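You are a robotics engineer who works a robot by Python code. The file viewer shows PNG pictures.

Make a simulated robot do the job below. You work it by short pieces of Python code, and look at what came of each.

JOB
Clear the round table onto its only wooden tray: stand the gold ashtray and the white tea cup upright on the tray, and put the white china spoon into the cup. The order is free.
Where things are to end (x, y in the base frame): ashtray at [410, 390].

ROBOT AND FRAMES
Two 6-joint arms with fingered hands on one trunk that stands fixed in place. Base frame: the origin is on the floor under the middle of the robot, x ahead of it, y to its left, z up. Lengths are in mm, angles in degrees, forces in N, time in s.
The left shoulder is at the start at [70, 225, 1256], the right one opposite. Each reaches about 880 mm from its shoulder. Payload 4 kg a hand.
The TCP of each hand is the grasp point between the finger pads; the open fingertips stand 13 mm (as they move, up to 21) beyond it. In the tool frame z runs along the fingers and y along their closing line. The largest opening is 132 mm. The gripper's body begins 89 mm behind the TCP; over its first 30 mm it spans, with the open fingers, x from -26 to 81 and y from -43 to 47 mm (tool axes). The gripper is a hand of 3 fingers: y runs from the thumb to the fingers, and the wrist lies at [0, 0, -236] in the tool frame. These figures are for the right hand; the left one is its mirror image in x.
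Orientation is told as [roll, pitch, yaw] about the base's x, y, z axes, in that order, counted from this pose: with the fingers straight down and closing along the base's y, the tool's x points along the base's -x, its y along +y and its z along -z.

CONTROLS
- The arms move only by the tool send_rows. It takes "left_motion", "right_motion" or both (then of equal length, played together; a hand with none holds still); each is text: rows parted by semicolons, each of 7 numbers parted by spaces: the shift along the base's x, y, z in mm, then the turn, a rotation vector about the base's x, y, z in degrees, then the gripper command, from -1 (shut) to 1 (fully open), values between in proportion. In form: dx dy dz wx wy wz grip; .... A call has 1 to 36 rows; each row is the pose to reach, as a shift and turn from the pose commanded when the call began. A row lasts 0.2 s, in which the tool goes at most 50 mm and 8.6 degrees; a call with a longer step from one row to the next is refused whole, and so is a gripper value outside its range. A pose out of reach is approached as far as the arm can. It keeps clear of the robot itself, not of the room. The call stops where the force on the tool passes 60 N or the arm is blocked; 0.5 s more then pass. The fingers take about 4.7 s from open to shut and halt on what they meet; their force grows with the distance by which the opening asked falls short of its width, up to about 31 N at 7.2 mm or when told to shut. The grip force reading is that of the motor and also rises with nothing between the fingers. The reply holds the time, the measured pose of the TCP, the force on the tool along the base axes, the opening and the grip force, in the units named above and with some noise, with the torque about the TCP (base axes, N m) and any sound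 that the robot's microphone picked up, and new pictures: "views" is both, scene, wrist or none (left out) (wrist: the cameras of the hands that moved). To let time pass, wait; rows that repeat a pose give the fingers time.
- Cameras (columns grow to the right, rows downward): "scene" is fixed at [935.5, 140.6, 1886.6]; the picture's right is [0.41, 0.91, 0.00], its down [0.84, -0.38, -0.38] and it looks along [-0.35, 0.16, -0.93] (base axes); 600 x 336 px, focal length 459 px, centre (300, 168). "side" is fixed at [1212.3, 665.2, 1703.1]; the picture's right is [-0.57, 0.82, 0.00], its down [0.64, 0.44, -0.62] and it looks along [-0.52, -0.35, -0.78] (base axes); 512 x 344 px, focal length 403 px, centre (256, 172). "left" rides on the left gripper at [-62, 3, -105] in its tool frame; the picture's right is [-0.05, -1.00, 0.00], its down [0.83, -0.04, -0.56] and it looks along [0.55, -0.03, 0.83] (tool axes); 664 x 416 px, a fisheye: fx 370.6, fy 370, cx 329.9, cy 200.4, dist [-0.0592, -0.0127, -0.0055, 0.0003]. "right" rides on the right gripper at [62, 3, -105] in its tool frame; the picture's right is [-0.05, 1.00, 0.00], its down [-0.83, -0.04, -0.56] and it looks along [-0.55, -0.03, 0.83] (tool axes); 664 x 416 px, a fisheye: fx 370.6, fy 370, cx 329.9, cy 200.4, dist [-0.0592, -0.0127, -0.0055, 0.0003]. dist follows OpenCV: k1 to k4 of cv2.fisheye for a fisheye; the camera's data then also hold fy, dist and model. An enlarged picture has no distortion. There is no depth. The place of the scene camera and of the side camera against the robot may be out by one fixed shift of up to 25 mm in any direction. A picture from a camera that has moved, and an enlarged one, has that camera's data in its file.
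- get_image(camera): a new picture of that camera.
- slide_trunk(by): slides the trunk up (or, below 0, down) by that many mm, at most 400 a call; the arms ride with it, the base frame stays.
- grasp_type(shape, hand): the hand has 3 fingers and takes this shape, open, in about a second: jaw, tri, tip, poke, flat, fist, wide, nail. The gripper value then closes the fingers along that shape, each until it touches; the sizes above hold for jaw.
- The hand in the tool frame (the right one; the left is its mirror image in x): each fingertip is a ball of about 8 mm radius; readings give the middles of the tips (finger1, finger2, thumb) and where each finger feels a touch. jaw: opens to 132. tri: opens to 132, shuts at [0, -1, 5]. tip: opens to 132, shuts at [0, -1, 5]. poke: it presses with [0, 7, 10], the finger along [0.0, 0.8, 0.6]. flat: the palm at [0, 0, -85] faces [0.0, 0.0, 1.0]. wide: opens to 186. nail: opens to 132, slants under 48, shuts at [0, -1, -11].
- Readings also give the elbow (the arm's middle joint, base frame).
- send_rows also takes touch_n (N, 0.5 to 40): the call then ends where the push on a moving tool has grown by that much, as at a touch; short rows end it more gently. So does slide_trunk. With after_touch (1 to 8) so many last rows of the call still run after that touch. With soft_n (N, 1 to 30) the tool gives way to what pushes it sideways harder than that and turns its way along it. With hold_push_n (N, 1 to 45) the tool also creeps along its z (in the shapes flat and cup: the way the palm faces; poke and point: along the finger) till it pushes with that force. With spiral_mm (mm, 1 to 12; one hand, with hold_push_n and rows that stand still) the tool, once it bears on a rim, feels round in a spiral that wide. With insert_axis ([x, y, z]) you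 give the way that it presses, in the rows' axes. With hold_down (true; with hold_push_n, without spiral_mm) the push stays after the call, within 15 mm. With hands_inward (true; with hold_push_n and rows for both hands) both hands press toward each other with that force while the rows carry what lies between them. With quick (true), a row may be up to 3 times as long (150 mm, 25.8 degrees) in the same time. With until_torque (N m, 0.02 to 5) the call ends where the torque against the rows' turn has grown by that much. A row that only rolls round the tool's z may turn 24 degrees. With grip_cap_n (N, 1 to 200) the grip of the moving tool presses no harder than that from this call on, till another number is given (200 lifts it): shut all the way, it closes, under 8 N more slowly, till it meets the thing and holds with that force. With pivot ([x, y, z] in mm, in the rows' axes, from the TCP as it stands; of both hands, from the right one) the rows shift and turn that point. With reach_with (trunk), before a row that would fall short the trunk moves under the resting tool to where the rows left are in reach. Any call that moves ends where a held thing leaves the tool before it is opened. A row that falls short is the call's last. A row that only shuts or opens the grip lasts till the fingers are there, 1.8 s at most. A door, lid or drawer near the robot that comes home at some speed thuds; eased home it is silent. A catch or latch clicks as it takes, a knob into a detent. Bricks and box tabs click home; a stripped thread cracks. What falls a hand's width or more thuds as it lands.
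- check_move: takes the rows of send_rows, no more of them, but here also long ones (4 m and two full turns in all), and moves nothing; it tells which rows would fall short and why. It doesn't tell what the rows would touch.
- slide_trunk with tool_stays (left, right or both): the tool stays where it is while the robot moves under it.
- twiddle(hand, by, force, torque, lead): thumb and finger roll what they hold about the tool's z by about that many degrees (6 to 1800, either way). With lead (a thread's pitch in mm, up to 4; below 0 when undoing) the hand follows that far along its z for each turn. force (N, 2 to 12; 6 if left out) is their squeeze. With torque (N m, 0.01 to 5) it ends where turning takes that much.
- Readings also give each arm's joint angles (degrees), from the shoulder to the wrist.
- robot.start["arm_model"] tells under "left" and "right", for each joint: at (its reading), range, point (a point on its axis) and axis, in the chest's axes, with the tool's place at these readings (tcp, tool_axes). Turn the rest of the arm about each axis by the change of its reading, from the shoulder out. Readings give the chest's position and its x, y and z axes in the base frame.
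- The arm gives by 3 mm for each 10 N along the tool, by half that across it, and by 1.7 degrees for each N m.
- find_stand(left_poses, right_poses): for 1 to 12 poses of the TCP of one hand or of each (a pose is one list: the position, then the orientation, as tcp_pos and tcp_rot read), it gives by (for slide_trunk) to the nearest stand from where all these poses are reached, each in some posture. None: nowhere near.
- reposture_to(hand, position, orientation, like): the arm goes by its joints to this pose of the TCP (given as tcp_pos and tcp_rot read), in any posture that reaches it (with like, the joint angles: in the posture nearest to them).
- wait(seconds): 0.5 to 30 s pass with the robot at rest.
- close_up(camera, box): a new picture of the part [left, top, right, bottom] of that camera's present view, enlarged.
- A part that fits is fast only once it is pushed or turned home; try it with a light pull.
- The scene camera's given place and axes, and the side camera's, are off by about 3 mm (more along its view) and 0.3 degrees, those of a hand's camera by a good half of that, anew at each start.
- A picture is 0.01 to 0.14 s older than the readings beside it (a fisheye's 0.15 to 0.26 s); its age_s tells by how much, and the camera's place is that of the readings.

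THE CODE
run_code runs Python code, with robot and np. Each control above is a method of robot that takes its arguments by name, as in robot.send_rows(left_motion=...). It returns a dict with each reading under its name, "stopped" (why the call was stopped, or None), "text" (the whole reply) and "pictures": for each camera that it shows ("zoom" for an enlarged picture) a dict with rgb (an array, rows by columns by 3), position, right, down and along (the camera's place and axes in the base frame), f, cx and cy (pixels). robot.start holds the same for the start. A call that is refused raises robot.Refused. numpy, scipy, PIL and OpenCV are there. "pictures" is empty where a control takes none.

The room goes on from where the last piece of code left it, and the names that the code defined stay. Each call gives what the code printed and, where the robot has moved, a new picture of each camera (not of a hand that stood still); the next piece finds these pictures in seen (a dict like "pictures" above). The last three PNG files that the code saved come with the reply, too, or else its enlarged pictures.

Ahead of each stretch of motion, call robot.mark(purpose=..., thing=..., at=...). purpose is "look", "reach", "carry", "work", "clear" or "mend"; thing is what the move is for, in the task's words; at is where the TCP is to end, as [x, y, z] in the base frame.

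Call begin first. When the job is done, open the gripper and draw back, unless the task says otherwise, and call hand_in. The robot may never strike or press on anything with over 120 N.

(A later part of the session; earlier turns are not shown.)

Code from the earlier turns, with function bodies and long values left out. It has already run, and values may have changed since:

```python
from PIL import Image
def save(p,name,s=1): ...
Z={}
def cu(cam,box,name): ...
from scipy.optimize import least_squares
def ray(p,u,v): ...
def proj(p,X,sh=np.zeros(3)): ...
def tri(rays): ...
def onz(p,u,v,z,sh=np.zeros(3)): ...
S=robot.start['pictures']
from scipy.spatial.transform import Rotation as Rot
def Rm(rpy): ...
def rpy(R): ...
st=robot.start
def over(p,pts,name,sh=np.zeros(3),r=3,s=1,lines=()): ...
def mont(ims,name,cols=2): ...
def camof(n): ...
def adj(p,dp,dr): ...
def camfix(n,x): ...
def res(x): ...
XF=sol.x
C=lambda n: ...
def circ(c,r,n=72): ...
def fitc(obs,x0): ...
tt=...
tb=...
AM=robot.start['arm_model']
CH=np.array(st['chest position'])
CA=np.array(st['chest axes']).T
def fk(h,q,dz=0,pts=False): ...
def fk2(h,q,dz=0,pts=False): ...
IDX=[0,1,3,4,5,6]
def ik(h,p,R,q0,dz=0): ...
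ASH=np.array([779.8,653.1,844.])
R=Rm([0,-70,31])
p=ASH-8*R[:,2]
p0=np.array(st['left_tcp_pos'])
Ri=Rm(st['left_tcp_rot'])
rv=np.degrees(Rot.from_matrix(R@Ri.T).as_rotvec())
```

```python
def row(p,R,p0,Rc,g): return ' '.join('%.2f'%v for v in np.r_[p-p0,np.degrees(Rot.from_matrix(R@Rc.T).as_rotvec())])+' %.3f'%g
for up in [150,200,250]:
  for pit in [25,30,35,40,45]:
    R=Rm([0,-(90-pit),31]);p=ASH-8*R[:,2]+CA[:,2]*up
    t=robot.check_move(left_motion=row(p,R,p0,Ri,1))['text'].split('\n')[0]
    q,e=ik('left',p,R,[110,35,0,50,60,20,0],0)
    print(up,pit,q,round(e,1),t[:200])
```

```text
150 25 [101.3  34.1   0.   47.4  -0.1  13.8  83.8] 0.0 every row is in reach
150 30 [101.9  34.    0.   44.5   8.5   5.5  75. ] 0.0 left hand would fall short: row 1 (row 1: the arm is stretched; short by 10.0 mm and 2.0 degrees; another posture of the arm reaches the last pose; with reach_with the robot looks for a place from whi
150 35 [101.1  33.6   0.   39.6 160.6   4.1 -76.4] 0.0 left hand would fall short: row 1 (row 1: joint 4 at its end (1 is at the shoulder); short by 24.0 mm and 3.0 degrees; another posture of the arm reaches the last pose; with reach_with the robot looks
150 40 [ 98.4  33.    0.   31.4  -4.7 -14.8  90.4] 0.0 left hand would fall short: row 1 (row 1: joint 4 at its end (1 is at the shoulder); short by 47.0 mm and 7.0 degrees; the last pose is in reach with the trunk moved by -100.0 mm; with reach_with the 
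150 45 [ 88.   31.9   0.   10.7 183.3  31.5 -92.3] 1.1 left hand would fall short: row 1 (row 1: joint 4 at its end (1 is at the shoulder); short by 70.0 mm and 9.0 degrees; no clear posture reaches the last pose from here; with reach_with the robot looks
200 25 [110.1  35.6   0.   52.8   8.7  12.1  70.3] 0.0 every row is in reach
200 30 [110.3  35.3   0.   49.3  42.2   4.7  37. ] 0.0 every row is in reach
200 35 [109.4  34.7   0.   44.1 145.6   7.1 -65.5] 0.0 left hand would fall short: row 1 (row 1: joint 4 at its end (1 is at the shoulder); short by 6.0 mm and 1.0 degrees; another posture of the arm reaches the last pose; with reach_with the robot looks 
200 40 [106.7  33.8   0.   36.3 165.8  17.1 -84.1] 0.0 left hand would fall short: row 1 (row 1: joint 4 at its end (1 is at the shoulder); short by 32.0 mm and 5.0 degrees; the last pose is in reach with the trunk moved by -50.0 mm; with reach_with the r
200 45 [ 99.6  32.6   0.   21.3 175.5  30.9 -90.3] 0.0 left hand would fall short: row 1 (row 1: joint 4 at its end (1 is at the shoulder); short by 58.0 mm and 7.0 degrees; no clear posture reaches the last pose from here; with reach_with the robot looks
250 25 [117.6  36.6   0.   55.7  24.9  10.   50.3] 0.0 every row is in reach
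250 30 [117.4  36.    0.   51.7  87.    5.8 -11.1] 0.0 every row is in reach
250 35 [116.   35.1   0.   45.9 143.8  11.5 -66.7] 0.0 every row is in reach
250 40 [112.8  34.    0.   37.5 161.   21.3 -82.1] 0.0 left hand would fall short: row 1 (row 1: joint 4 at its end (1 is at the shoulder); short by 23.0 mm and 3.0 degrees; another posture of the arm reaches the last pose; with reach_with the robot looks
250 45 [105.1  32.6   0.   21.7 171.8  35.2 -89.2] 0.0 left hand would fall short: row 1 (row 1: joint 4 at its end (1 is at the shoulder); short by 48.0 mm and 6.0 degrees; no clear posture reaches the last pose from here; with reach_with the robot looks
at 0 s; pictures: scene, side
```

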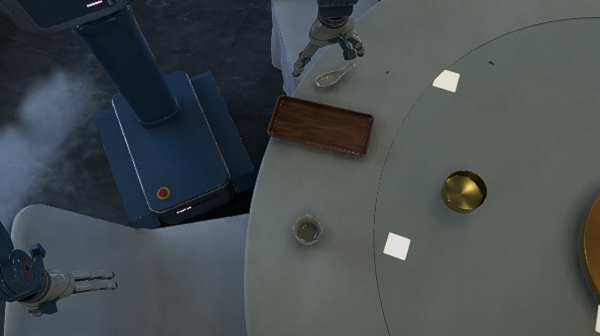

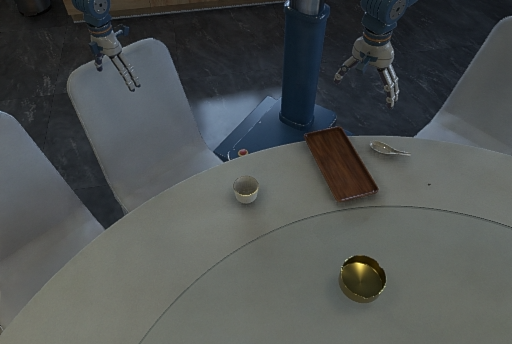

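```python
def show(tag,p,R,q0,dz):
    q,e=ik('left',np.array(p,float),R,q0,dz);P=fk2('left',q,dz,True)[2]
    print(tag,dz,q,round(e,1),'elbow',P[3],'wrist',P[5])
    return q
for dz in [-150,-200]:
    for yaw in [-39,-25,-10,10]:
        show('ash place %d'%yaw,[410,390,787],Rm([0,-65,yaw]),[100,60,0,110,0,50,0],dz)
    for pit in [45,55,65]:
        show('cup %d'%pit,[700,275,797],Rm([0,pit-90,5]),[100,10,0,50,0,-20,90],dz)
        show('cup place %d'%pit,[482,484,802],Rm([0,pit-90,0]),[100,40,0,90,0,-20,90],dz)
    for yaw in [90,-90]:
        show('spoon %d'%yaw,[316,585,790],Rm([0,0,yaw]),[150,60,0,100,106,70,-70-yaw],dz)
# spoon rim from the left camera (outline) and the side camera
L_far=[(124,356),(200,346),(270,333),(310,320),(360,302),(400,290),(436,284),(480,286),(528,293),(562,309),(583,332),(594,362)]   # +x side
L_near=[(135,404),(200,399),(260,393),(310,395),(360,407),(400,417),(440,425),(480,427),(528,425),(564,409),(586,385)]  # -x side
si_near=[(446,232),(430,232),(400,226),(360,219),(320,216),(285,214),(250,216),(220,214),(185,207),(150,195),(112,175),(88,156),(75,135),(73,118)]
si_far=[(444,208),(420,202),(380,196),(340,187),(305,175),(275,160),(245,140),(215,124),(180,110),(145,98),(115,96),(92,100),(77,110)]
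def match(Lp,Sp):
    Sp=np.array(Sp,float);D=np.vstack([np.linspace(Sp[i],Sp[i+1],30) for i in range(len(Sp)-1)])
    rs=[ray(C('si_sp'),*d) for d in D];out=[]
    for uv in Lp:
        a=ray(C('l_sp'),*uv);T=[tri([a,b]) for b in rs];k=np.argmin([t[1][0] for t in T]);out.append(np.r_[T[k][0],T[k][1][0]])
    return np.array(out)
print(match(L_far,si_near));print(match(L_near,si_far))
```

```text
ash place -39 -150 [ 122.2   90.     0.    94.3 -144.5   52.4  115.3] 62.1 elbow [ 106.4  547.7 1079.1] wrist [271.2 553.6 806.3]
ash place -25 -150 [ 112.6   90.     0.   109.5 -104.5   52.    77.2] 68.8 elbow [ 101.9  547.7 1076.9] wrist [215.3 470.2 789.2]
ash place -10 -150 [111.2  90.    0.  127.2 -68.1  60.1  44.4] 55.0 elbow [ 101.4  547.7 1076.7] wrist [194.7 379.9 822.2]
ash place 10 -150 [116.3  90.    0.  138.9 -43.1  71.8  31.3] 20.4 elbow [ 103.9  547.7 1077.8] wrist [202.1 328.4 868.3]
cup 45 -150 [122.1   6.5   0.   97.9   5.2  22.1  82.4] 0.0 elbow [ 381.2  261.9 1244.2] wrist [533.6 260.4 964.2]
cup place 45 -150 [ 155.9   90.     0.   117.9 -140.5  -45.5  145.9] 67.4 elbow [ 118.1  547.7 1092. ] wrist [384.7 426.  966.5]
cup 55 -150 [123.1   6.3   0.   91.6  27.7   5.5  60.1] 0.0 elbow [ 378.8  260.9 1249.4] wrist [565.  263.2 990.7]
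cup place 55 -150 [ 163.3   90.     0.   112.1 -114.8  -51.8  122.8] 49.3 elbow [ 119.5  547.7 1095.6] wrist [ 410.3  456.1 1002.2]
cup 65 -150 [121.9   6.    0.   82.8 -12.1 -13.1 100.3] 0.0 elbow [ 382.   259.  1243.3] wrist [ 600.6  266.3 1011.3]
cup place 65 -150 [ 166.6   90.     0.   109.  -104.3  -58.4  113.6] 27.0 elbow [ 120.   547.7 1097.3] wrist [ 420.   472.7 1019.7]
spoon 90 -150 [164.2  90.    0.   85.1  93.   88.4  -5.4] 70.0 elbow [ 119.7  547.7 1096.1] wrist [ 419.9  604.7 1005.1]
spoon -90 -150 [164.2  90.    0.   85.1  93.   88.4 174.6] 70.1 elbow [ 119.7  547.7 1096.1] wrist [ 419.9  604.7 1005.1]
ash place -39 -200 [ 128.7   90.     0.    90.1 -153.5   58.9  127.3] 90.6 elbow [ 108.3  547.7 1031. ] wrist [301.9 577.  779.4]
ash place -25 -200 [ 113.2   90.     0.   112.1 -102.1   57.8   73.8] 100.5 elbow [ 101.3  547.7 1027. ] wrist [216.3 456.  744.2]
ash place -10 -200 [114.6  90.    0.  136.4 -58.5  68.1  32.4] 80.8 elbow [ 102.1  547.7 1027.4] wrist [197.9 338.7 806.5]
ash place 10 -200 [122.1  90.    0.  146.4 -35.9  79.8  23.4] 40.2 elbow [ 105.8  547.7 1029.3] wrist [208.9 300.1 857. ]
cup 45 -200 [129.7   6.9   0.  100.8   9.1  17.8  78. ] 0.0 elbow [ 359.2  264.  1231.1] wrist [533.6 260.4 964.2]
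cup place 45 -200 [ 169.1   90.     0.   118.4 -124.   -57.8  133.3] 77.7 elbow [ 119.4  547.7 1048.5] wrist [406.6 423.4 987.6]
cup 55 -200 [130.1   6.6   0.   93.9  87.1   3.3   0.4] 0.0 elbow [ 358.1  262.3 1233.2] wrist [564.9 263.2 990.6]
cup place 55 -200 [ 173.8   90.     0.   112.4 -107.7  -63.   118.4] 56.1 elbow [ 119.8  547.7 1051. ] wrist [ 422.1  454.4 1012.1]
cup 65 -200 [128.3   6.2   0.   84.5 -11.2 -17.7  99.2] 0.0 elbow [ 363.8  259.8 1224.7] wrist [ 600.6  266.3 1011.3]
cup place 65 -200 [ 175.9   90.     0.   109.3 -100.1  -68.4  111.7] 32.1 elbow [ 119.9  547.7 1052.1] wrist [ 428.1  471.1 1024.2]
spoon 90 -200 [173.6  90.    0.   84.7  92.3  99.1  -5.3] 76.1 elbow [ 119.8  547.7 1051. ] wrist [ 430.4  606.8 1010.2]
spoon -90 -200 [173.6  90.    0.   84.7  92.3  99.1 174.7] 76.2 elbow [ 119.8  547.7 1051. ] wrist [ 430.4  606.7 1010.2]
[[322.6 601.9 797.8   0. ]
 [324.  583.1 792.6   0. ]
 [325.4 566.  785.3   0. ]
 [328.1 555.7 781.7   0. ]
 [331.8 542.8 776.6   0. ]
 [335.3 531.8 775.5   0.1]
 [337.9 521.6 776.    0.1]
 [337.7 509.7 775.6   0.1]
 [337.  496.5 777.2   0.1]
 [334.5 486.9 781.    0. ]
 [329.7 481.2 785.    0.3]
 [305.2 480.6 751.1   0. ]]
[[307.9 602.2 796.2   0.2]
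 [307.  586.6 790.    0.1]
 [306.9 571.4 785.    0.1]
 [305.1 558.6 781.1   0. ]
 [299.1 546.3 775.3   0. ]
 [296.2 535.1 774.9   0. ]
 [293.8 523.7 774.    0. ]
 [293.5 512.2 773.5   0.1]
 [294.5 498.3 772.9   0.1]
 [301.1 487.4 774.4   0.1]
 [309.3 481.  775.1   0. ]]
at 0 s; pictures: none, as the robot has not moved
```

```python
def rrect(c,ang,a,b,r,z):
    P=[]
    for sx,sy,t0 in [(1,1,0),(-1,1,90),(-1,-1,180),(1,-1,270)]:
        for t in np.radians(np.linspace(t0,t0+90,8)): P.append([sx*(a-r)+r*np.cos(t),sy*(b-r)+r*np.sin(t)])
    P.append(P[0]);P=np.array(P);P=np.vstack([np.linspace(P[i],P[i+1],10) for i in range(len(P)-1)])
    ca,sa=np.cos(np.radians(ang)),np.sin(np.radians(ang))
    return np.c_[P@np.array([[ca,sa],[-sa,ca]])+c,np.full(len(P),z)]
obs=[('sc_tray2',[(200,48),(320,72),(450,100),(536,135),(522,215),(505,290),(485,312),(400,294),(250,261),(120,232),(52,200),(72,130),(94,60),(118,31)]),
('si_tray2',[(160,40),(215,28),(250,30),(290,95),(350,193),(396,270),(340,298),(280,313),(240,320),(200,256),(150,157),(103,62)]),
('l_tray',[(290,2),(400,138),(500,262),(538,322),(470,414),(360,507),(275,567),(200,513),(100,425),(2,336)])]
def f(x):
    r=[];ca,sa=np.cos(np.radians(x[2])),np.sin(np.radians(x[2]))
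    for n,L in obs:
        for uv in L:
            d=onz(C(n),*uv,x[6])[:2]-x[:2];q=np.abs([d@[ca,sa],d@[-sa,ca]])-(x[3:5]-x[5])
            r.append(np.linalg.norm(np.maximum(q,0))+min(q.max(),0)-x[5])
    return r
s=least_squares(f,[443,436,51,136,66,10,777]);TR=s.x;print(TR,np.abs(s.fun).max())
ua=np.array([np.cos(np.radians(TR[2])),np.sin(np.radians(TR[2]))]);ub=np.array([-ua[1],ua[0]])
tc=lambda p:np.array([(np.array(p)[:2]-TR[:2])@ua,(np.array(p)[:2]-TR[:2])@ub])
print('target',tc([410,390]))
for n,uv in [('l_tray',(400,420)),('sc_tray2',(97,130)),('sc_tray2',(400,284)),('si_tray2',(310,295))]: print(n,tc(onz(C(n),*uv,766)))
Ls=[rrect(TR[:2],TR[2],TR[3],TR[4],TR[5],TR[6]),circ([410,390,765],50),circ(np.r_[TR[:2]+62*ua,765],35)]
mont([over(C(n),[],None,lines=Ls) for n in ['sc_tray2','si_tray2','l_tray']],'m.png')
```

```text
[442.9 435.4  51.1 138.2  66.6  16.1 778.2] 2.317840218639784
target [-56.   -2.9]
l_tray [-128.3   -9.2]
sc_tray2 [-124.8    2.1]
sc_tray2 [ 76.9 -53.9]
si_tray2 [123.    1.6]
at 0 s; pictures: m.png
```

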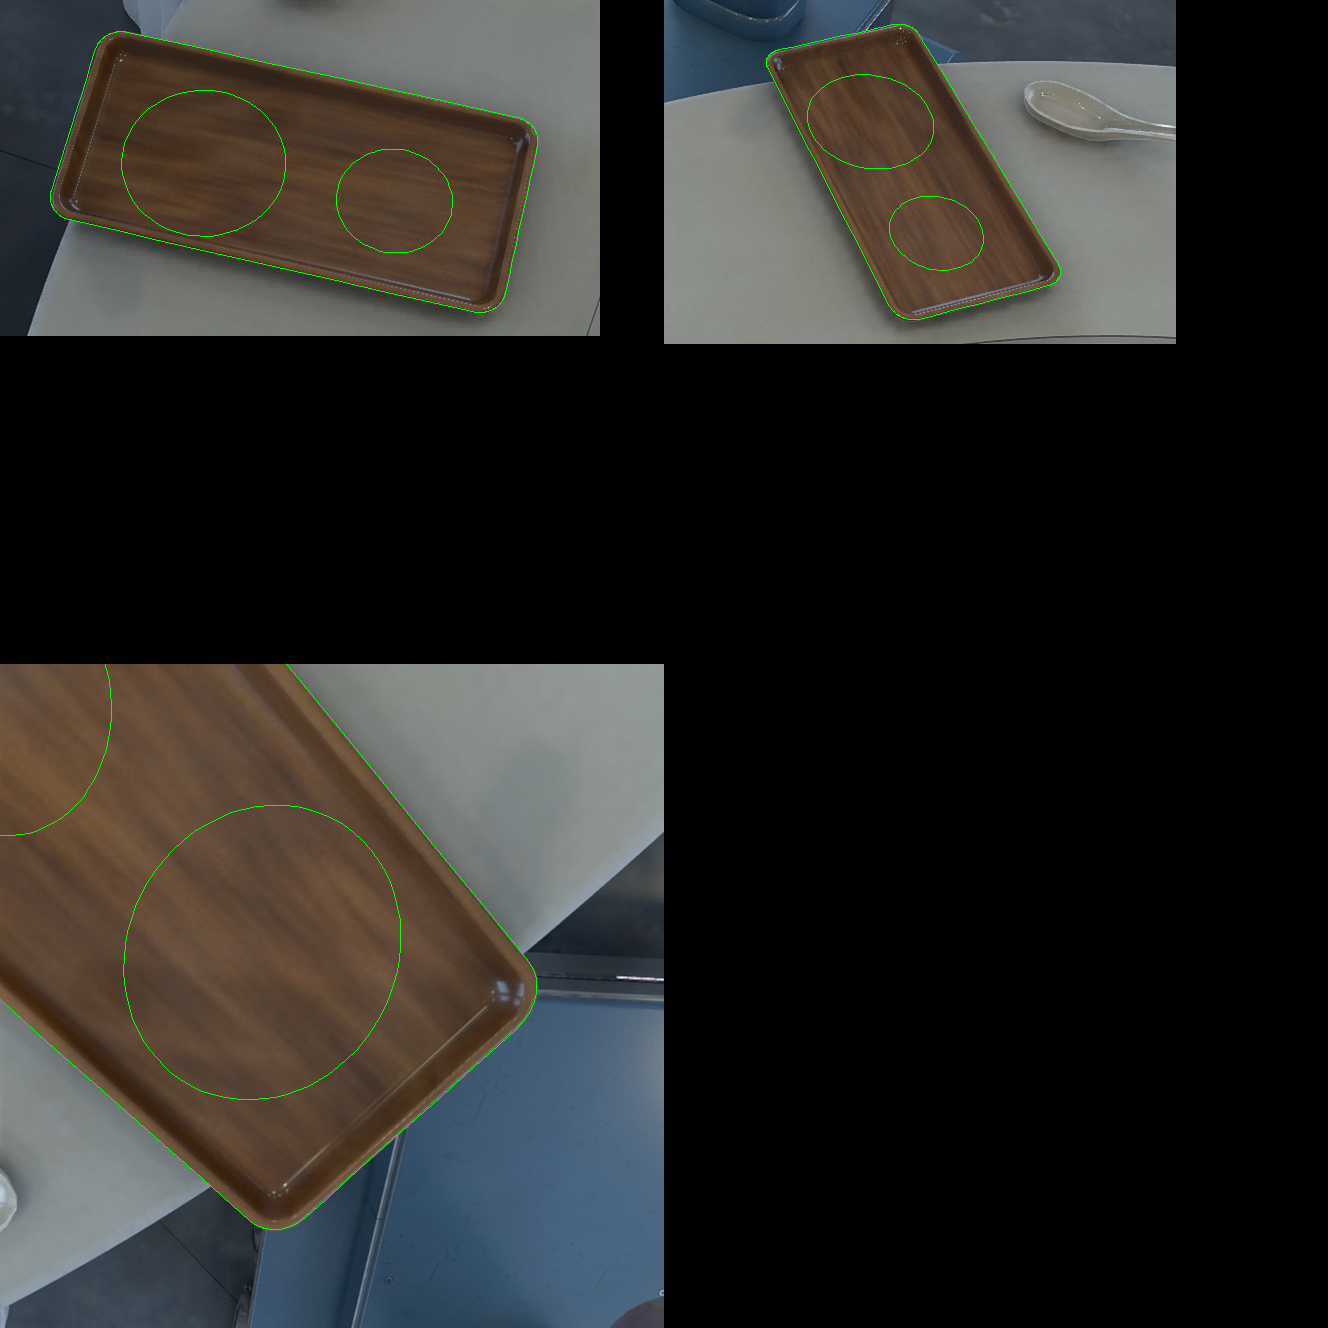

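```python
from scipy.interpolate import PchipInterpolator, CubicSpline
from scipy.spatial.transform import RotationSpline, Slerp
cur={'p':np.array(st['left_tcp_pos']),'R':Rm(st['left_tcp_rot']),'g':1.0,'q':st['left_joint angles'],'dz':0}
def G(op): return op/66.-1
def upd(r,g=None,verbose=True):
    global last
    last=r;cur['p']=np.array(r['left_tcp_pos']);cur['R']=Rm(r['left_tcp_rot']);cur['q']=r['left_joint angles']
    if 'chest position' in r: cur['dz']=r['chest position'][2]-CH[2]
    if g is not None: cur['g']=g
    if verbose: print('\n'.join(l for l in r['text'].split('\n') if not l.startswith('right') or 'tcp_pos' in l))
def plan(wps,v=40,w=7.0,nmin=3,ease=True):
    # wps: list of (pos,R,grip); smooth path from the present pose
    P=np.array([cur['p']]+[x[0] for x in wps],float);Rs=Rot.from_matrix([cur['R']]+[x[1] for x in wps]);g=[cur['g']]+[x[2] for x in wps]
    c=[max(np.linalg.norm(P[i+1]-P[i])/v,np.degrees((Rs[i+1]*Rs[i].inv()).magnitude())/w,1e-3) for i in range(len(wps))]
    t=np.r_[0,np.cumsum(c)];fp=PchipInterpolator(t,P);fr=Slerp(t,Rs)
    T=np.linspace(0,t[-1],600);pp=fp(T);rr=fr(T)
    ds=np.maximum(np.linalg.norm(np.diff(pp,axis=0),axis=1)/v,np.degrees((rr[1:]*rr[:-1].inv()).magnitude())/w)+1e-9
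    s=np.r_[0,np.cumsum(ds)];n=max(nmin,int(np.ceil(s[-1]+(2 if ease else 0))))
    k=np.ones(n)
    if ease: k=np.minimum(1,np.minimum(np.arange(1,n+1),np.arange(n,0,-1))/3.)
    tt=np.clip(np.interp(np.cumsum(k)/k.sum()*s[-1],s,T),0,t[-1])
    return [(fp(x),fr(x).as_matrix(),float(np.interp(x,t,g))) for x in tt]
def rows(path): return '; '.join(row(p,R,cur['p'],cur['R'],g) for p,R,g in path)
def sim(path,dz=None,every=1):
    q=cur['q'];dz=cur['dz'] if dz is None else dz
    for i,(p,R,g) in enumerate(path):
        q,e=ik('left',p,R,q,dz)
        if i%every==0 or i==len(path)-1: print(i,p,rpy(R),'q',q,round(e,1))
    return q
def go(path,**k):
    r=robot.send_rows(left_motion=rows(path),**k);upd(r,path[-1][2]);return r
RA=Rm([0,-65,37]);GA=ASH-8*RA[:,2];PRE=GA-85*RA[:,2]+[0,0,5]
keep=dict(cur);cur['p']=cur['p']+CA[:,2]*-170
q=sim(plan([(PRE,RA,1),(GA,RA,1)]),-170)
cur.update(p=GA+CA[:,2]*170,R=RA,q=q)
RP=Rm([0,-65,-33])
q=sim(plan([([408.2,391.5,830],RP,1),([408.2,391.5,787],RP,1)]),0)
cur.update(keep)
print(ik('right',np.array(st['right_tcp_pos']),Rm(st['right_tcp_rot']),st['right_joint angles'],-170))
```

```text
0 [430.7 451.6 877.2] [1.4 1.3 0.6] q [172.   69.5   0.  111.2 105.2  76.  -68.5] 0.0
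1 [446.5 457.2 879.1] [ 2.5 -2.5  2.5] q [172.1  69.2   0.  111.  103.   72.9 -66.1] 0.0
2 [470.5 466.6 881.4] [ 3.9 -8.3  5.1] q [171.5  68.5   0.  110.6  99.3  67.9 -62.1] 0.0
3 [494.7 477.2 883.4] [  5.1 -14.1   7.7] q [170.1  67.3   0.  110.   95.3  62.3 -57.4] 0.0
4 [519.2 488.8 884.9] [  6.1 -20.   10.2] q [167.8  65.7   0.  109.1  90.9  56.1 -51.9] 0.0
5 [543.9 501.4 886.1] [  6.8 -25.9  12.7] q [164.6  63.4   0.  107.9  85.7  49.6 -44.8] 0.0
6 [568.8 514.9 886.9] [  7.2 -31.8  15.2] q [160.6  60.5   0.  106.2  79.3  43.1 -35.7] 0.0
7 [593.9 529.1 887.5] [  7.4 -37.8  17.9] q [155.9  57.1   0.  104.   70.9  37.1 -23.7] 0.0
8 [619.2 544.  887.9] [  7.2 -43.7  20.8] q [150.4  53.3   0.  101.   60.1  32.5  -8.3] 0.0
9 [644.6 559.5 888.2] [  6.5 -49.6  24.1] q [144.4  49.3   0.   97.2  47.5  30.    9.8] 0.0
10 [670.1 575.4 888.3] [  5.  -55.5  28. ] q [138.   45.1   0.   92.4  35.5  29.7  28.1] 0.0
11 [695.8 591.7 888.3] [  2.5 -61.3  33. ] q [131.1  41.1   0.   86.3  26.7  31.1  44. ] 0.0
12 [723.3 609.7 886.1] [  0. -65.  37.] q [123.9  37.4   0.   77.4  24.1  29.9  52.9] 0.0
13 [749.6 629.4 868.3] [  0. -65.  37.] q [115.1  34.6   0.   64.9  25.5  23.3  56.1] 0.0
14 [765.8 642.2 854.1] [  0. -65.  37.] q [108.2  33.    0.   55.1  27.8  18.5  57.2] 0.0
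15 [774.  648.7 847.4] [  0. -65.  37.] q [104.3  32.2   0.   49.2  30.4  15.7  56.4] 0.0
0 [ 766.5  641.2 1017.3] [ -0.  -65.   35.9] q [107.9  33.5   0.   55.8  22.4  18.8  61.8] 0.0
1 [ 745.   626.2 1016.8] [  0.  -65.   33.7] q [113.7  36.3   0.   66.7  12.7  24.1  66.2] 0.0
2 [ 712.7  603.7 1015.1] [ -0.  -65.   30.3] q [120.9  41.3   0.   79.6   3.8  30.6  66.4] 0.0
3 [ 680.5  581.3 1012.1] [  0.  -65.   26.8] q [127.   47.7   0.   90.3  -2.6  35.5  62.7] 0.0
4 [ 648.4  558.9 1007.8] [ -0. -65.  23.] q [133.   56.1   0.   99.3  -7.7  38.5  55.3] 0.0
5 [ 616.4  536.6 1001.8] [  0. -65.  19.] q [140.3  68.9   0.  106.9 -10.8  38.8  41.3] 0.0
6 [584.7 514.6 994. ] [  0.  -65.   14.8] q [151.4  90.    0.  112.8  -6.5  37.6  12.5] 8.4
7 [553.5 492.8 984.1] [ -0.  -65.   10.3] q [145.7  90.    0.  117.1 -16.6  42.1  19.3] 26.5
8 [522.8 471.4 971.6] [  0.  -65.    5.3] q [138.3  90.    0.  120.3 -29.6  46.   27.5] 39.7
9 [493.2 450.7 956. ] [  0.  -65.   -0.1] q [129.7  90.    0.  121.2 -45.1  48.6  37.2] 47.6
10 [465.1 431.2 936.5] [  0.  -65.   -6.2] q [121.6  90.    0.  119.3 -62.2  49.4  48.3] 49.3
11 [440.3 413.8 912.4] [  0.  -65.  -12.9] q [115.6  90.    0.  115.1 -79.6  48.2  60.4] 44.0
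12 [422.1 401.2 885.7] [ -0.  -65.  -19.8] q [112.9  90.    0.  110.2 -95.2  45.5  72. ] 32.5
13 [411.4 393.7 857.2] [ -0.  -65.  -26.7] q [ 112.7   90.     0.   105.9 -109.4   41.9   82.7] 15.6
14 [408.2 391.5 826.4] [ -0. -65. -33.] q [ 101.5   75.5    0.   100.9 -104.5   53.    84.1] 0.0
15 [408.2 391.5 800.1] [ -0. -65. -33.] q [ 88.7  62.2   0.   95.9 -92.1  66.7  82.2] 0.0
16 [408.2 391.5 787. ] [ -0. -65. -33.] q [ 84.1  57.7   0.   93.2 -88.1  71.   82.5] 0.0
(array([131.6,   0. ,   0. ,  63.2,   0. , -67.4, -90. ]), np.float64(2.9556138960967817e-05))
at 0 s; pictures: none, as the robot has not moved
```

```python
keep=dict(cur)
cur.update(p=GA,R=RA,q=[104.3,32.2,0,49.2,30.4,15.7,56.4])
RM=Rm([0,-65,25]);MID=np.array([655,565,880.])
q=sim(plan([(GA+[-8,-5,28],RA,1),(MID,RM,1)]),-170)
for dz in [-100,-30,45]: q=show('mid',MID,RM,q,dz)
cur.update(p=MID,R=RM,q=q)
q=sim(plan([([530,470,872],Rm([0,-65,-3]),1),([402,396,825],RP,1),([402,396,790],RP,1)]),45)
cur.update(keep)
robot.mark(purpose='reach',thing='gold ashtray',at=[round(float(x)) for x in GA])
r=robot.slide_trunk(by=-170,tool_stays='right');upd(r)
path=plan([(PRE,RA,1)])
print(robot.check_move(left_motion=rows(plan([(PRE,RA,1),(GA+5*RA[:,2],RA,1)])))['text'])
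print(fk2('left',cur['q'],cur['dz'])[0],fk2('right',r['right_joint angles'],cur['dz'])[0])
```

```text
0 [772.2 647.7 858.3] [  0. -65.  37.] q [106.8  32.7   0.   51.6  31.   16.3  54.6] 0.0
1 [763.6 642.2 875.9] [  0.  -65.   36.5] q [112.4  34.2   0.   58.1  28.5  18.4  53.7] 0.0
2 [736.2 623.4 878.6] [ -0.  -65.   32.2] q [120.6  38.9   0.   71.4  12.7  23.5  60.8] 0.0
3 [709.1 604.  879.6] [ -0.  -65.   29.3] q [127.4  43.8   0.   82.1   6.4  28.2  59. ] 0.0
4 [682.  584.5 879.9] [ -0. -65.  27.] q [133.6  49.4   0.   91.4   3.5  32.4  53.6] 0.0
5 [664.  571.5 880. ] [  0.  -65.   25.6] q [137.8  54.    0.   97.    2.6  34.8  48.2] 0.0
6 [655. 565. 880.] [ -0. -65.  25.] q [140.   56.6   0.   99.7   2.5  36.   45. ] 0.0
mid -100 [124.4  49.6   0.   94.5  -8.6  40.9  65.9] 0.0 elbow [ 283.2  470.8 1244.7] wrist [460.9 474.5 980. ]
mid -30 [108.8  42.1   0.   86.5 -12.4  45.9  81.2] 0.0 elbow [ 330.5  441.5 1269. ] wrist [460.9 474.5 980. ]
mid 45 [ 92.3  34.7   0.   74.3 -11.4  48.5  92.8] 0.0 elbow [ 360.4  409.1 1275.4] wrist [460.9 474.5 980. ]
0 [645.3 556.9 879.9] [ -0.  -65.   22.9] q [ 93.3  36.1   0.   77.3 -14.8  50.6  92.7] 0.0
1 [625.9 540.9 879.5] [ -0.  -65.   18.6] q [ 94.8  38.9   0.   82.4 -21.3  54.4  91.8] 0.0
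2 [596.3 517.5 878. ] [ -0. -65.  12.] q [ 96.2  43.4   0.   88.5 -31.2  58.8  89.7] 0.0
3 [566.9 495.5 875.7] [  0.  -65.    5.4] q [ 96.9  48.    0.   92.9 -41.2  61.4  87.1] 0.0
4 [537.8 475.1 872.8] [ -0.  -65.   -1.2] q [ 97.   52.7   0.   95.9 -51.4  62.7  84.8] 0.0
5 [507.  455.6 869.1] [  0.  -65.   -7.7] q [ 96.6  57.1   0.   98.  -61.3  63.1  82.7] 0.0
6 [474.8 436.6 863.4] [  0.  -65.  -13.5] q [ 95.3  60.6   0.   99.5 -69.8  63.9  80.9] 0.0
7 [442.8 418.4 855.2] [ -0.  -65.  -19.3] q [ 92.4  62.4   0.   99.8 -77.3  65.6  79.8] 0.0
8 [414.6 402.8 842.7] [  0.  -65.  -25.9] q [ 87.5  61.2   0.   97.8 -83.4  68.9  80. ] 0.0
9 [402.1 396.  826.4] [  0.  -65.  -32.5] q [ 81.9  57.1   0.   92.2 -87.1  73.   82.5] 0.0
10 [402.  396.  802.6] [ -0. -65. -33.] q [ 74.7  50.8   0.   86.7 -81.6  78.5  84.3] 0.0
11 [402. 396. 790.] [ -0. -65. -33.] q [ 71.3  48.    0.   83.8 -78.8  80.7  85.4] 0.0
time: 3.2
left_tcp_pos: [426.6, 447.6, 876.8]
left_tcp_rot: [0.9, 3.3, -0.6]
left_wrist_force: [-0.2, 0.3, -0.7]
left_torque: [0.0, 0.02, 0.0]
left_opening: 132.0
left_grip_force: 0.0
left_shape: jaw
left_fingertips: [[-12.5, 74.1, 5.3], [11.7, 74.0, 5.2], [-0.5, -75.7, 3.7]]
left_joint angles: [170.1, 66.8, 0.0, 110.5, 108.3, 75.2, -70.8]
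left_elbow: [120.5, 521.9, 1207.0]
right_tcp_pos: [659.6, -224.5, 940.7]
trunk travel left (down, up): [-619.0, 221.0]
chest position: [19.7, -0.7, 1085.3]
chest axes: [[0.9998, 0.0, -0.0191], [0.0, 1.0, 0.0], [0.0191, 0.0, 0.9998]]
every row is in reach
left fingertips at the last pose, as now bent (base frame): [[739.0, 718.0, 854.0], [731.0, 712.0, 832.0], [824.0, 596.0, 844.0]]
[426.4 449.6 876.4] [ 658.6 -224.8  940.1]
at 3 s; pictures: scene, left, side
```

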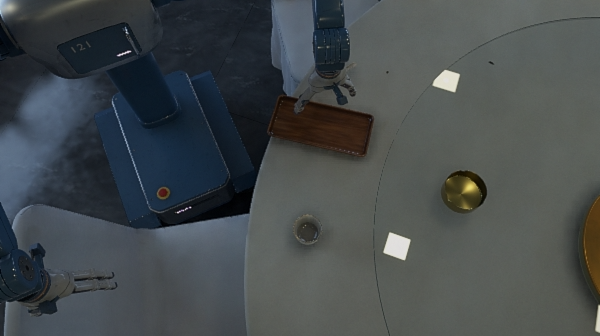

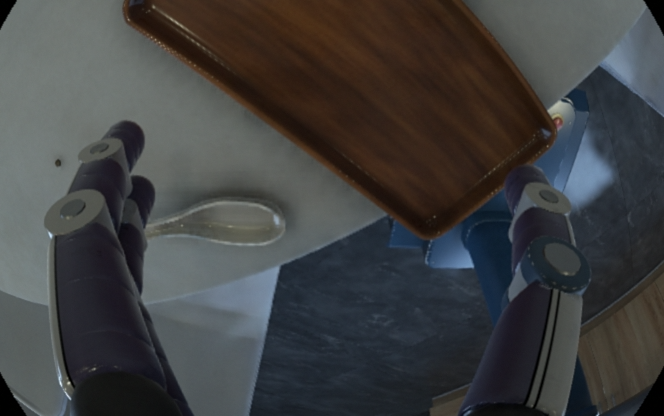

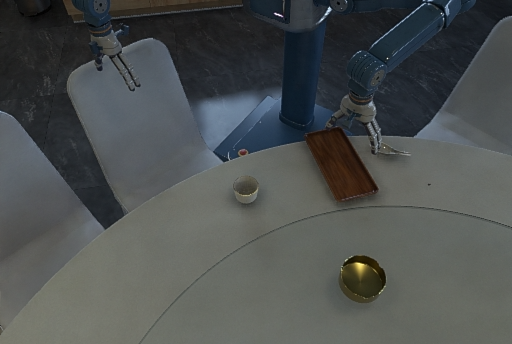

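```python
def cu(cam,box,name,sv=False):
    r=robot.close_up(camera=cam,box=box);p=r['pictures']['zoom'];Z[name]=p
    if sv: save(p,name+'.png')
    return p
Z['l_2']=seen['left']
cu('left',[130,170,300,270],'l_sp2');cu('left',[40,145,76,181],'l_speck2')
RIM=np.array([[322.6,601.9,797.5],[324,583.1,791.5],[325.4,566,785],[328.1,555.7,781.2],[331.8,542.8,776.3],[335.3,531.8,775],[337.9,521.6,775],[337.7,509.7,775],[337,496.5,775],[331,486.9,776],[324,481.2,777],[316,479.3,777],[309.3,481,776],[301.1,487.4,775.5],[294.5,498.3,775],[293.5,512.2,775],[293.8,523.7,775],[296.2,535.1,775],[299.1,546.3,776.3],[305.1,558.6,781.5],[306.9,571.4,786],[307,586.6,791],[307.9,602.2,797]])
TRL=rrect(TR[:2],TR[2],TR[3],TR[4],TR[5],TR[6])
over(C('l_2'),[XF[21:24]],'a.png',s=2,lines=[TRL,RIM])
mont([over(C('l_sp2'),RIM,None),over(C('l_speck2'),[XF[21:24]],None)],'m.png')
```

```text
at 3 s; pictures: a.png, m.png
```

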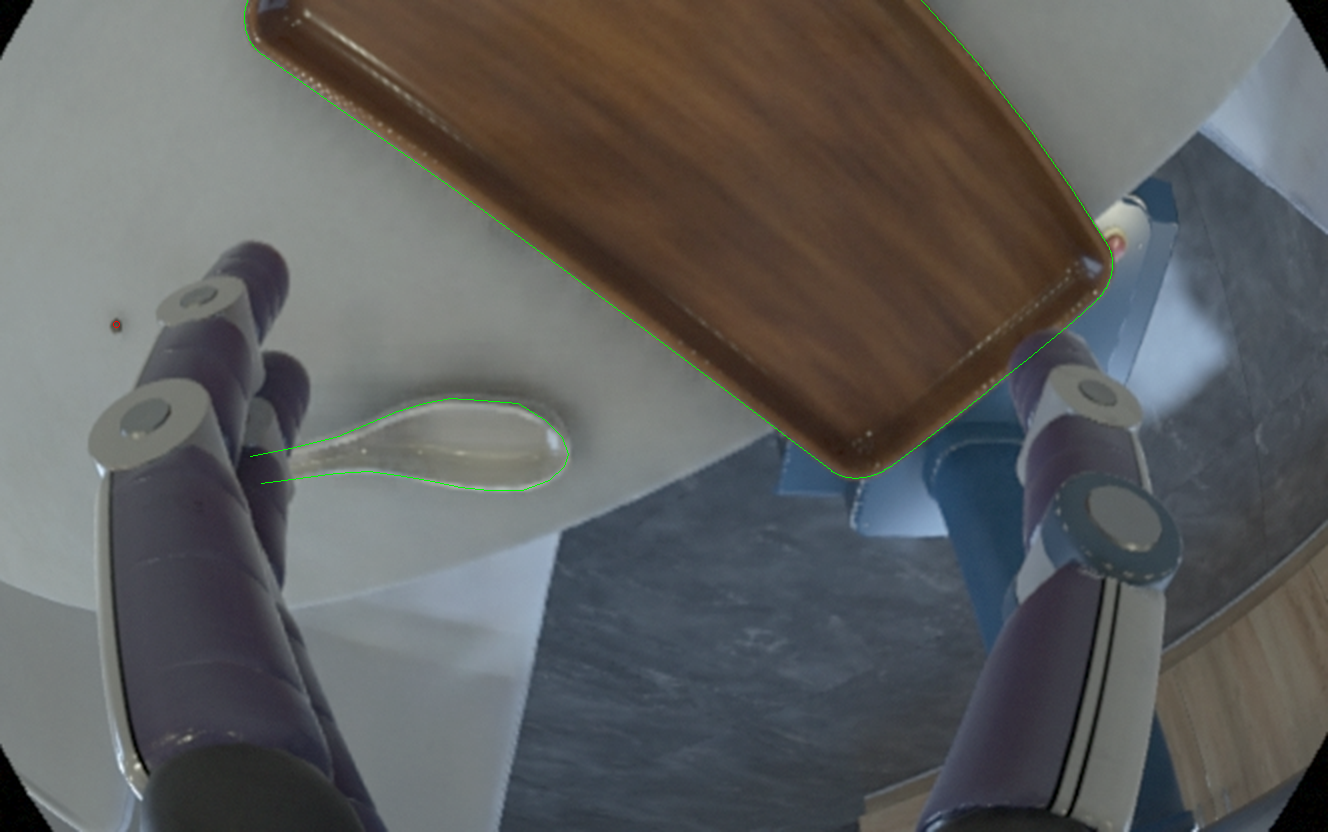

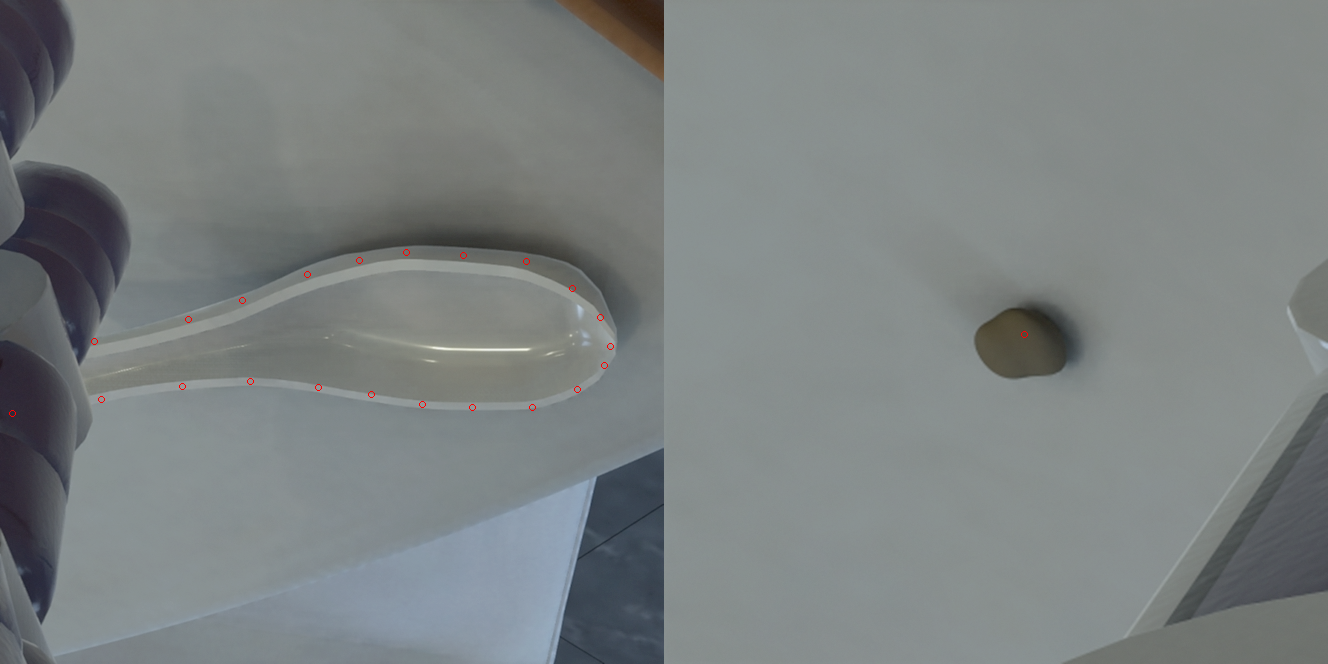

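```python
PRE=GA-75*RA[:,2]+[0,0,6]
r=go(plan([(PRE,RA,1)]))
def img(cam,name):
    r=robot.get_image(camera=cam);Z[name]=r['pictures'][cam];return Z[name]
import time
img('left','l_3')
over(Z['l_3'],[[779.7,653.1,824.6]],'a.png',s=2,lines=[circ([779.8,653.1,860.7],49.8),circ([779.8,653.1,822],49.8)])
```

```text
time: 6.9
left_tcp_pos: [717.3, 610.0, 886.2]
left_tcp_rot: [-1.0, -65.4, 37.8]
left_wrist_force: [0.9, -0.1, -1.2]
left_torque: [-0.01, 0.0, 0.0]
left_opening: 132.0
left_grip_force: 0.0
left_shape: jaw
left_fingertips: [[-12.5, 74.1, 5.3], [11.7, 74.0, 5.2], [-0.5, -75.7, 3.7]]
left_joint angles: [124.7, 38.4, 0.0, 78.8, 21.9, 30.9, 54.2]
left_elbow: [294.7, 427.9, 1204.2]
right_tcp_pos: [659.3, -224.4, 940.2]
left joints allow a turn about the tool's z of: [220.0, -120.0]
trunk travel left (down, up): [-619.0, 221.0]
chest position: [19.6, -0.6, 1085.2]
chest axes: [[0.9998, 0.0, -0.0191], [0.0, 1.0, -0.0001], [0.0191, 0.0001, 0.9998]]
at 7 s; pictures: scene, left, side, a.png
```

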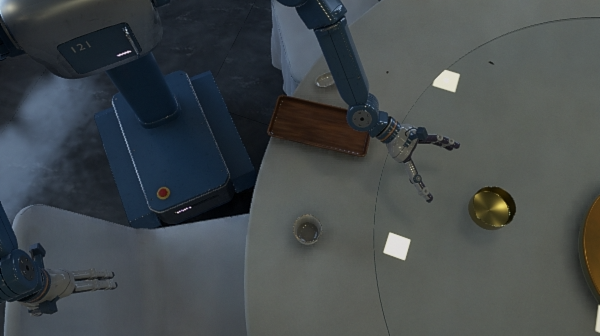

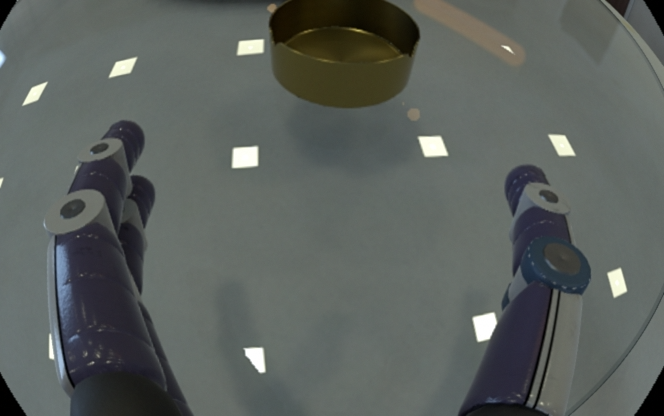

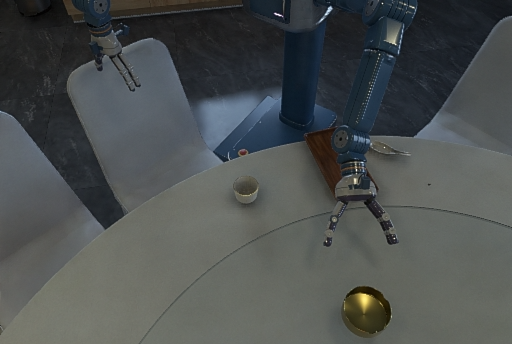

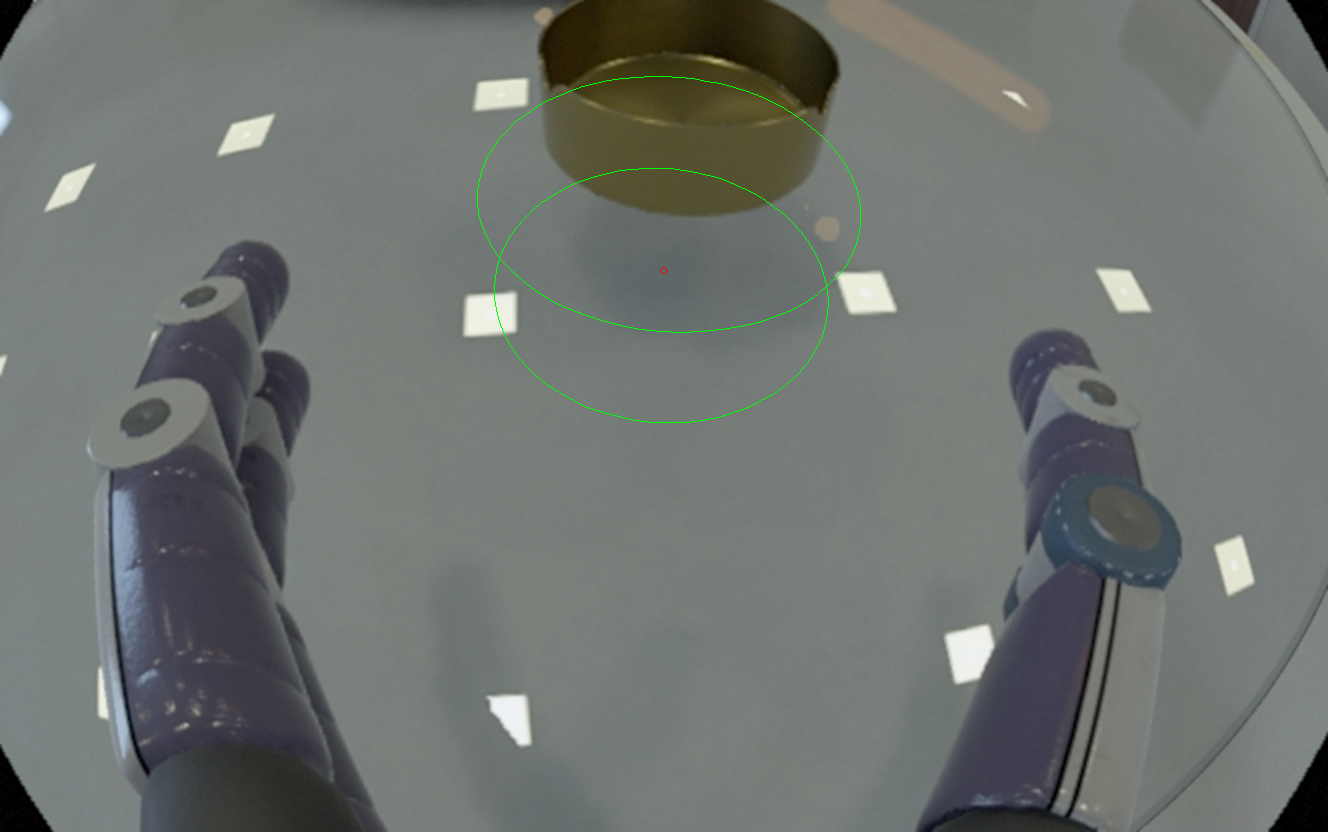

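```python
cu('scene',[462,178,522,238],'sc_ash2');cu('side',[334,280,400,342],'si_ash2')
cu('left',[255,0,435,130],'l_ash2')
img('scene','sc_full2');img('side','si_full2')
mont([over(Z['sc_ash2'],[],None),over(Z['si_ash2'],[],None),over(Z['l_ash2'],[],None)],'m.png')
d1=np.abs(Z['sc_full2']['rgb'].astype(int)-Z['sc_full']['rgb']).clip(0,63).astype(np.uint8)*4
d2=np.abs(Z['si_full2']['rgb'].astype(int)-Z['si_full']['rgb']).clip(0,63).astype(np.uint8)*4
mont([Image.fromarray(d1),Image.fromarray(d2)],'d.png')
```

```text
at 7 s; pictures: m.png, d.png
```

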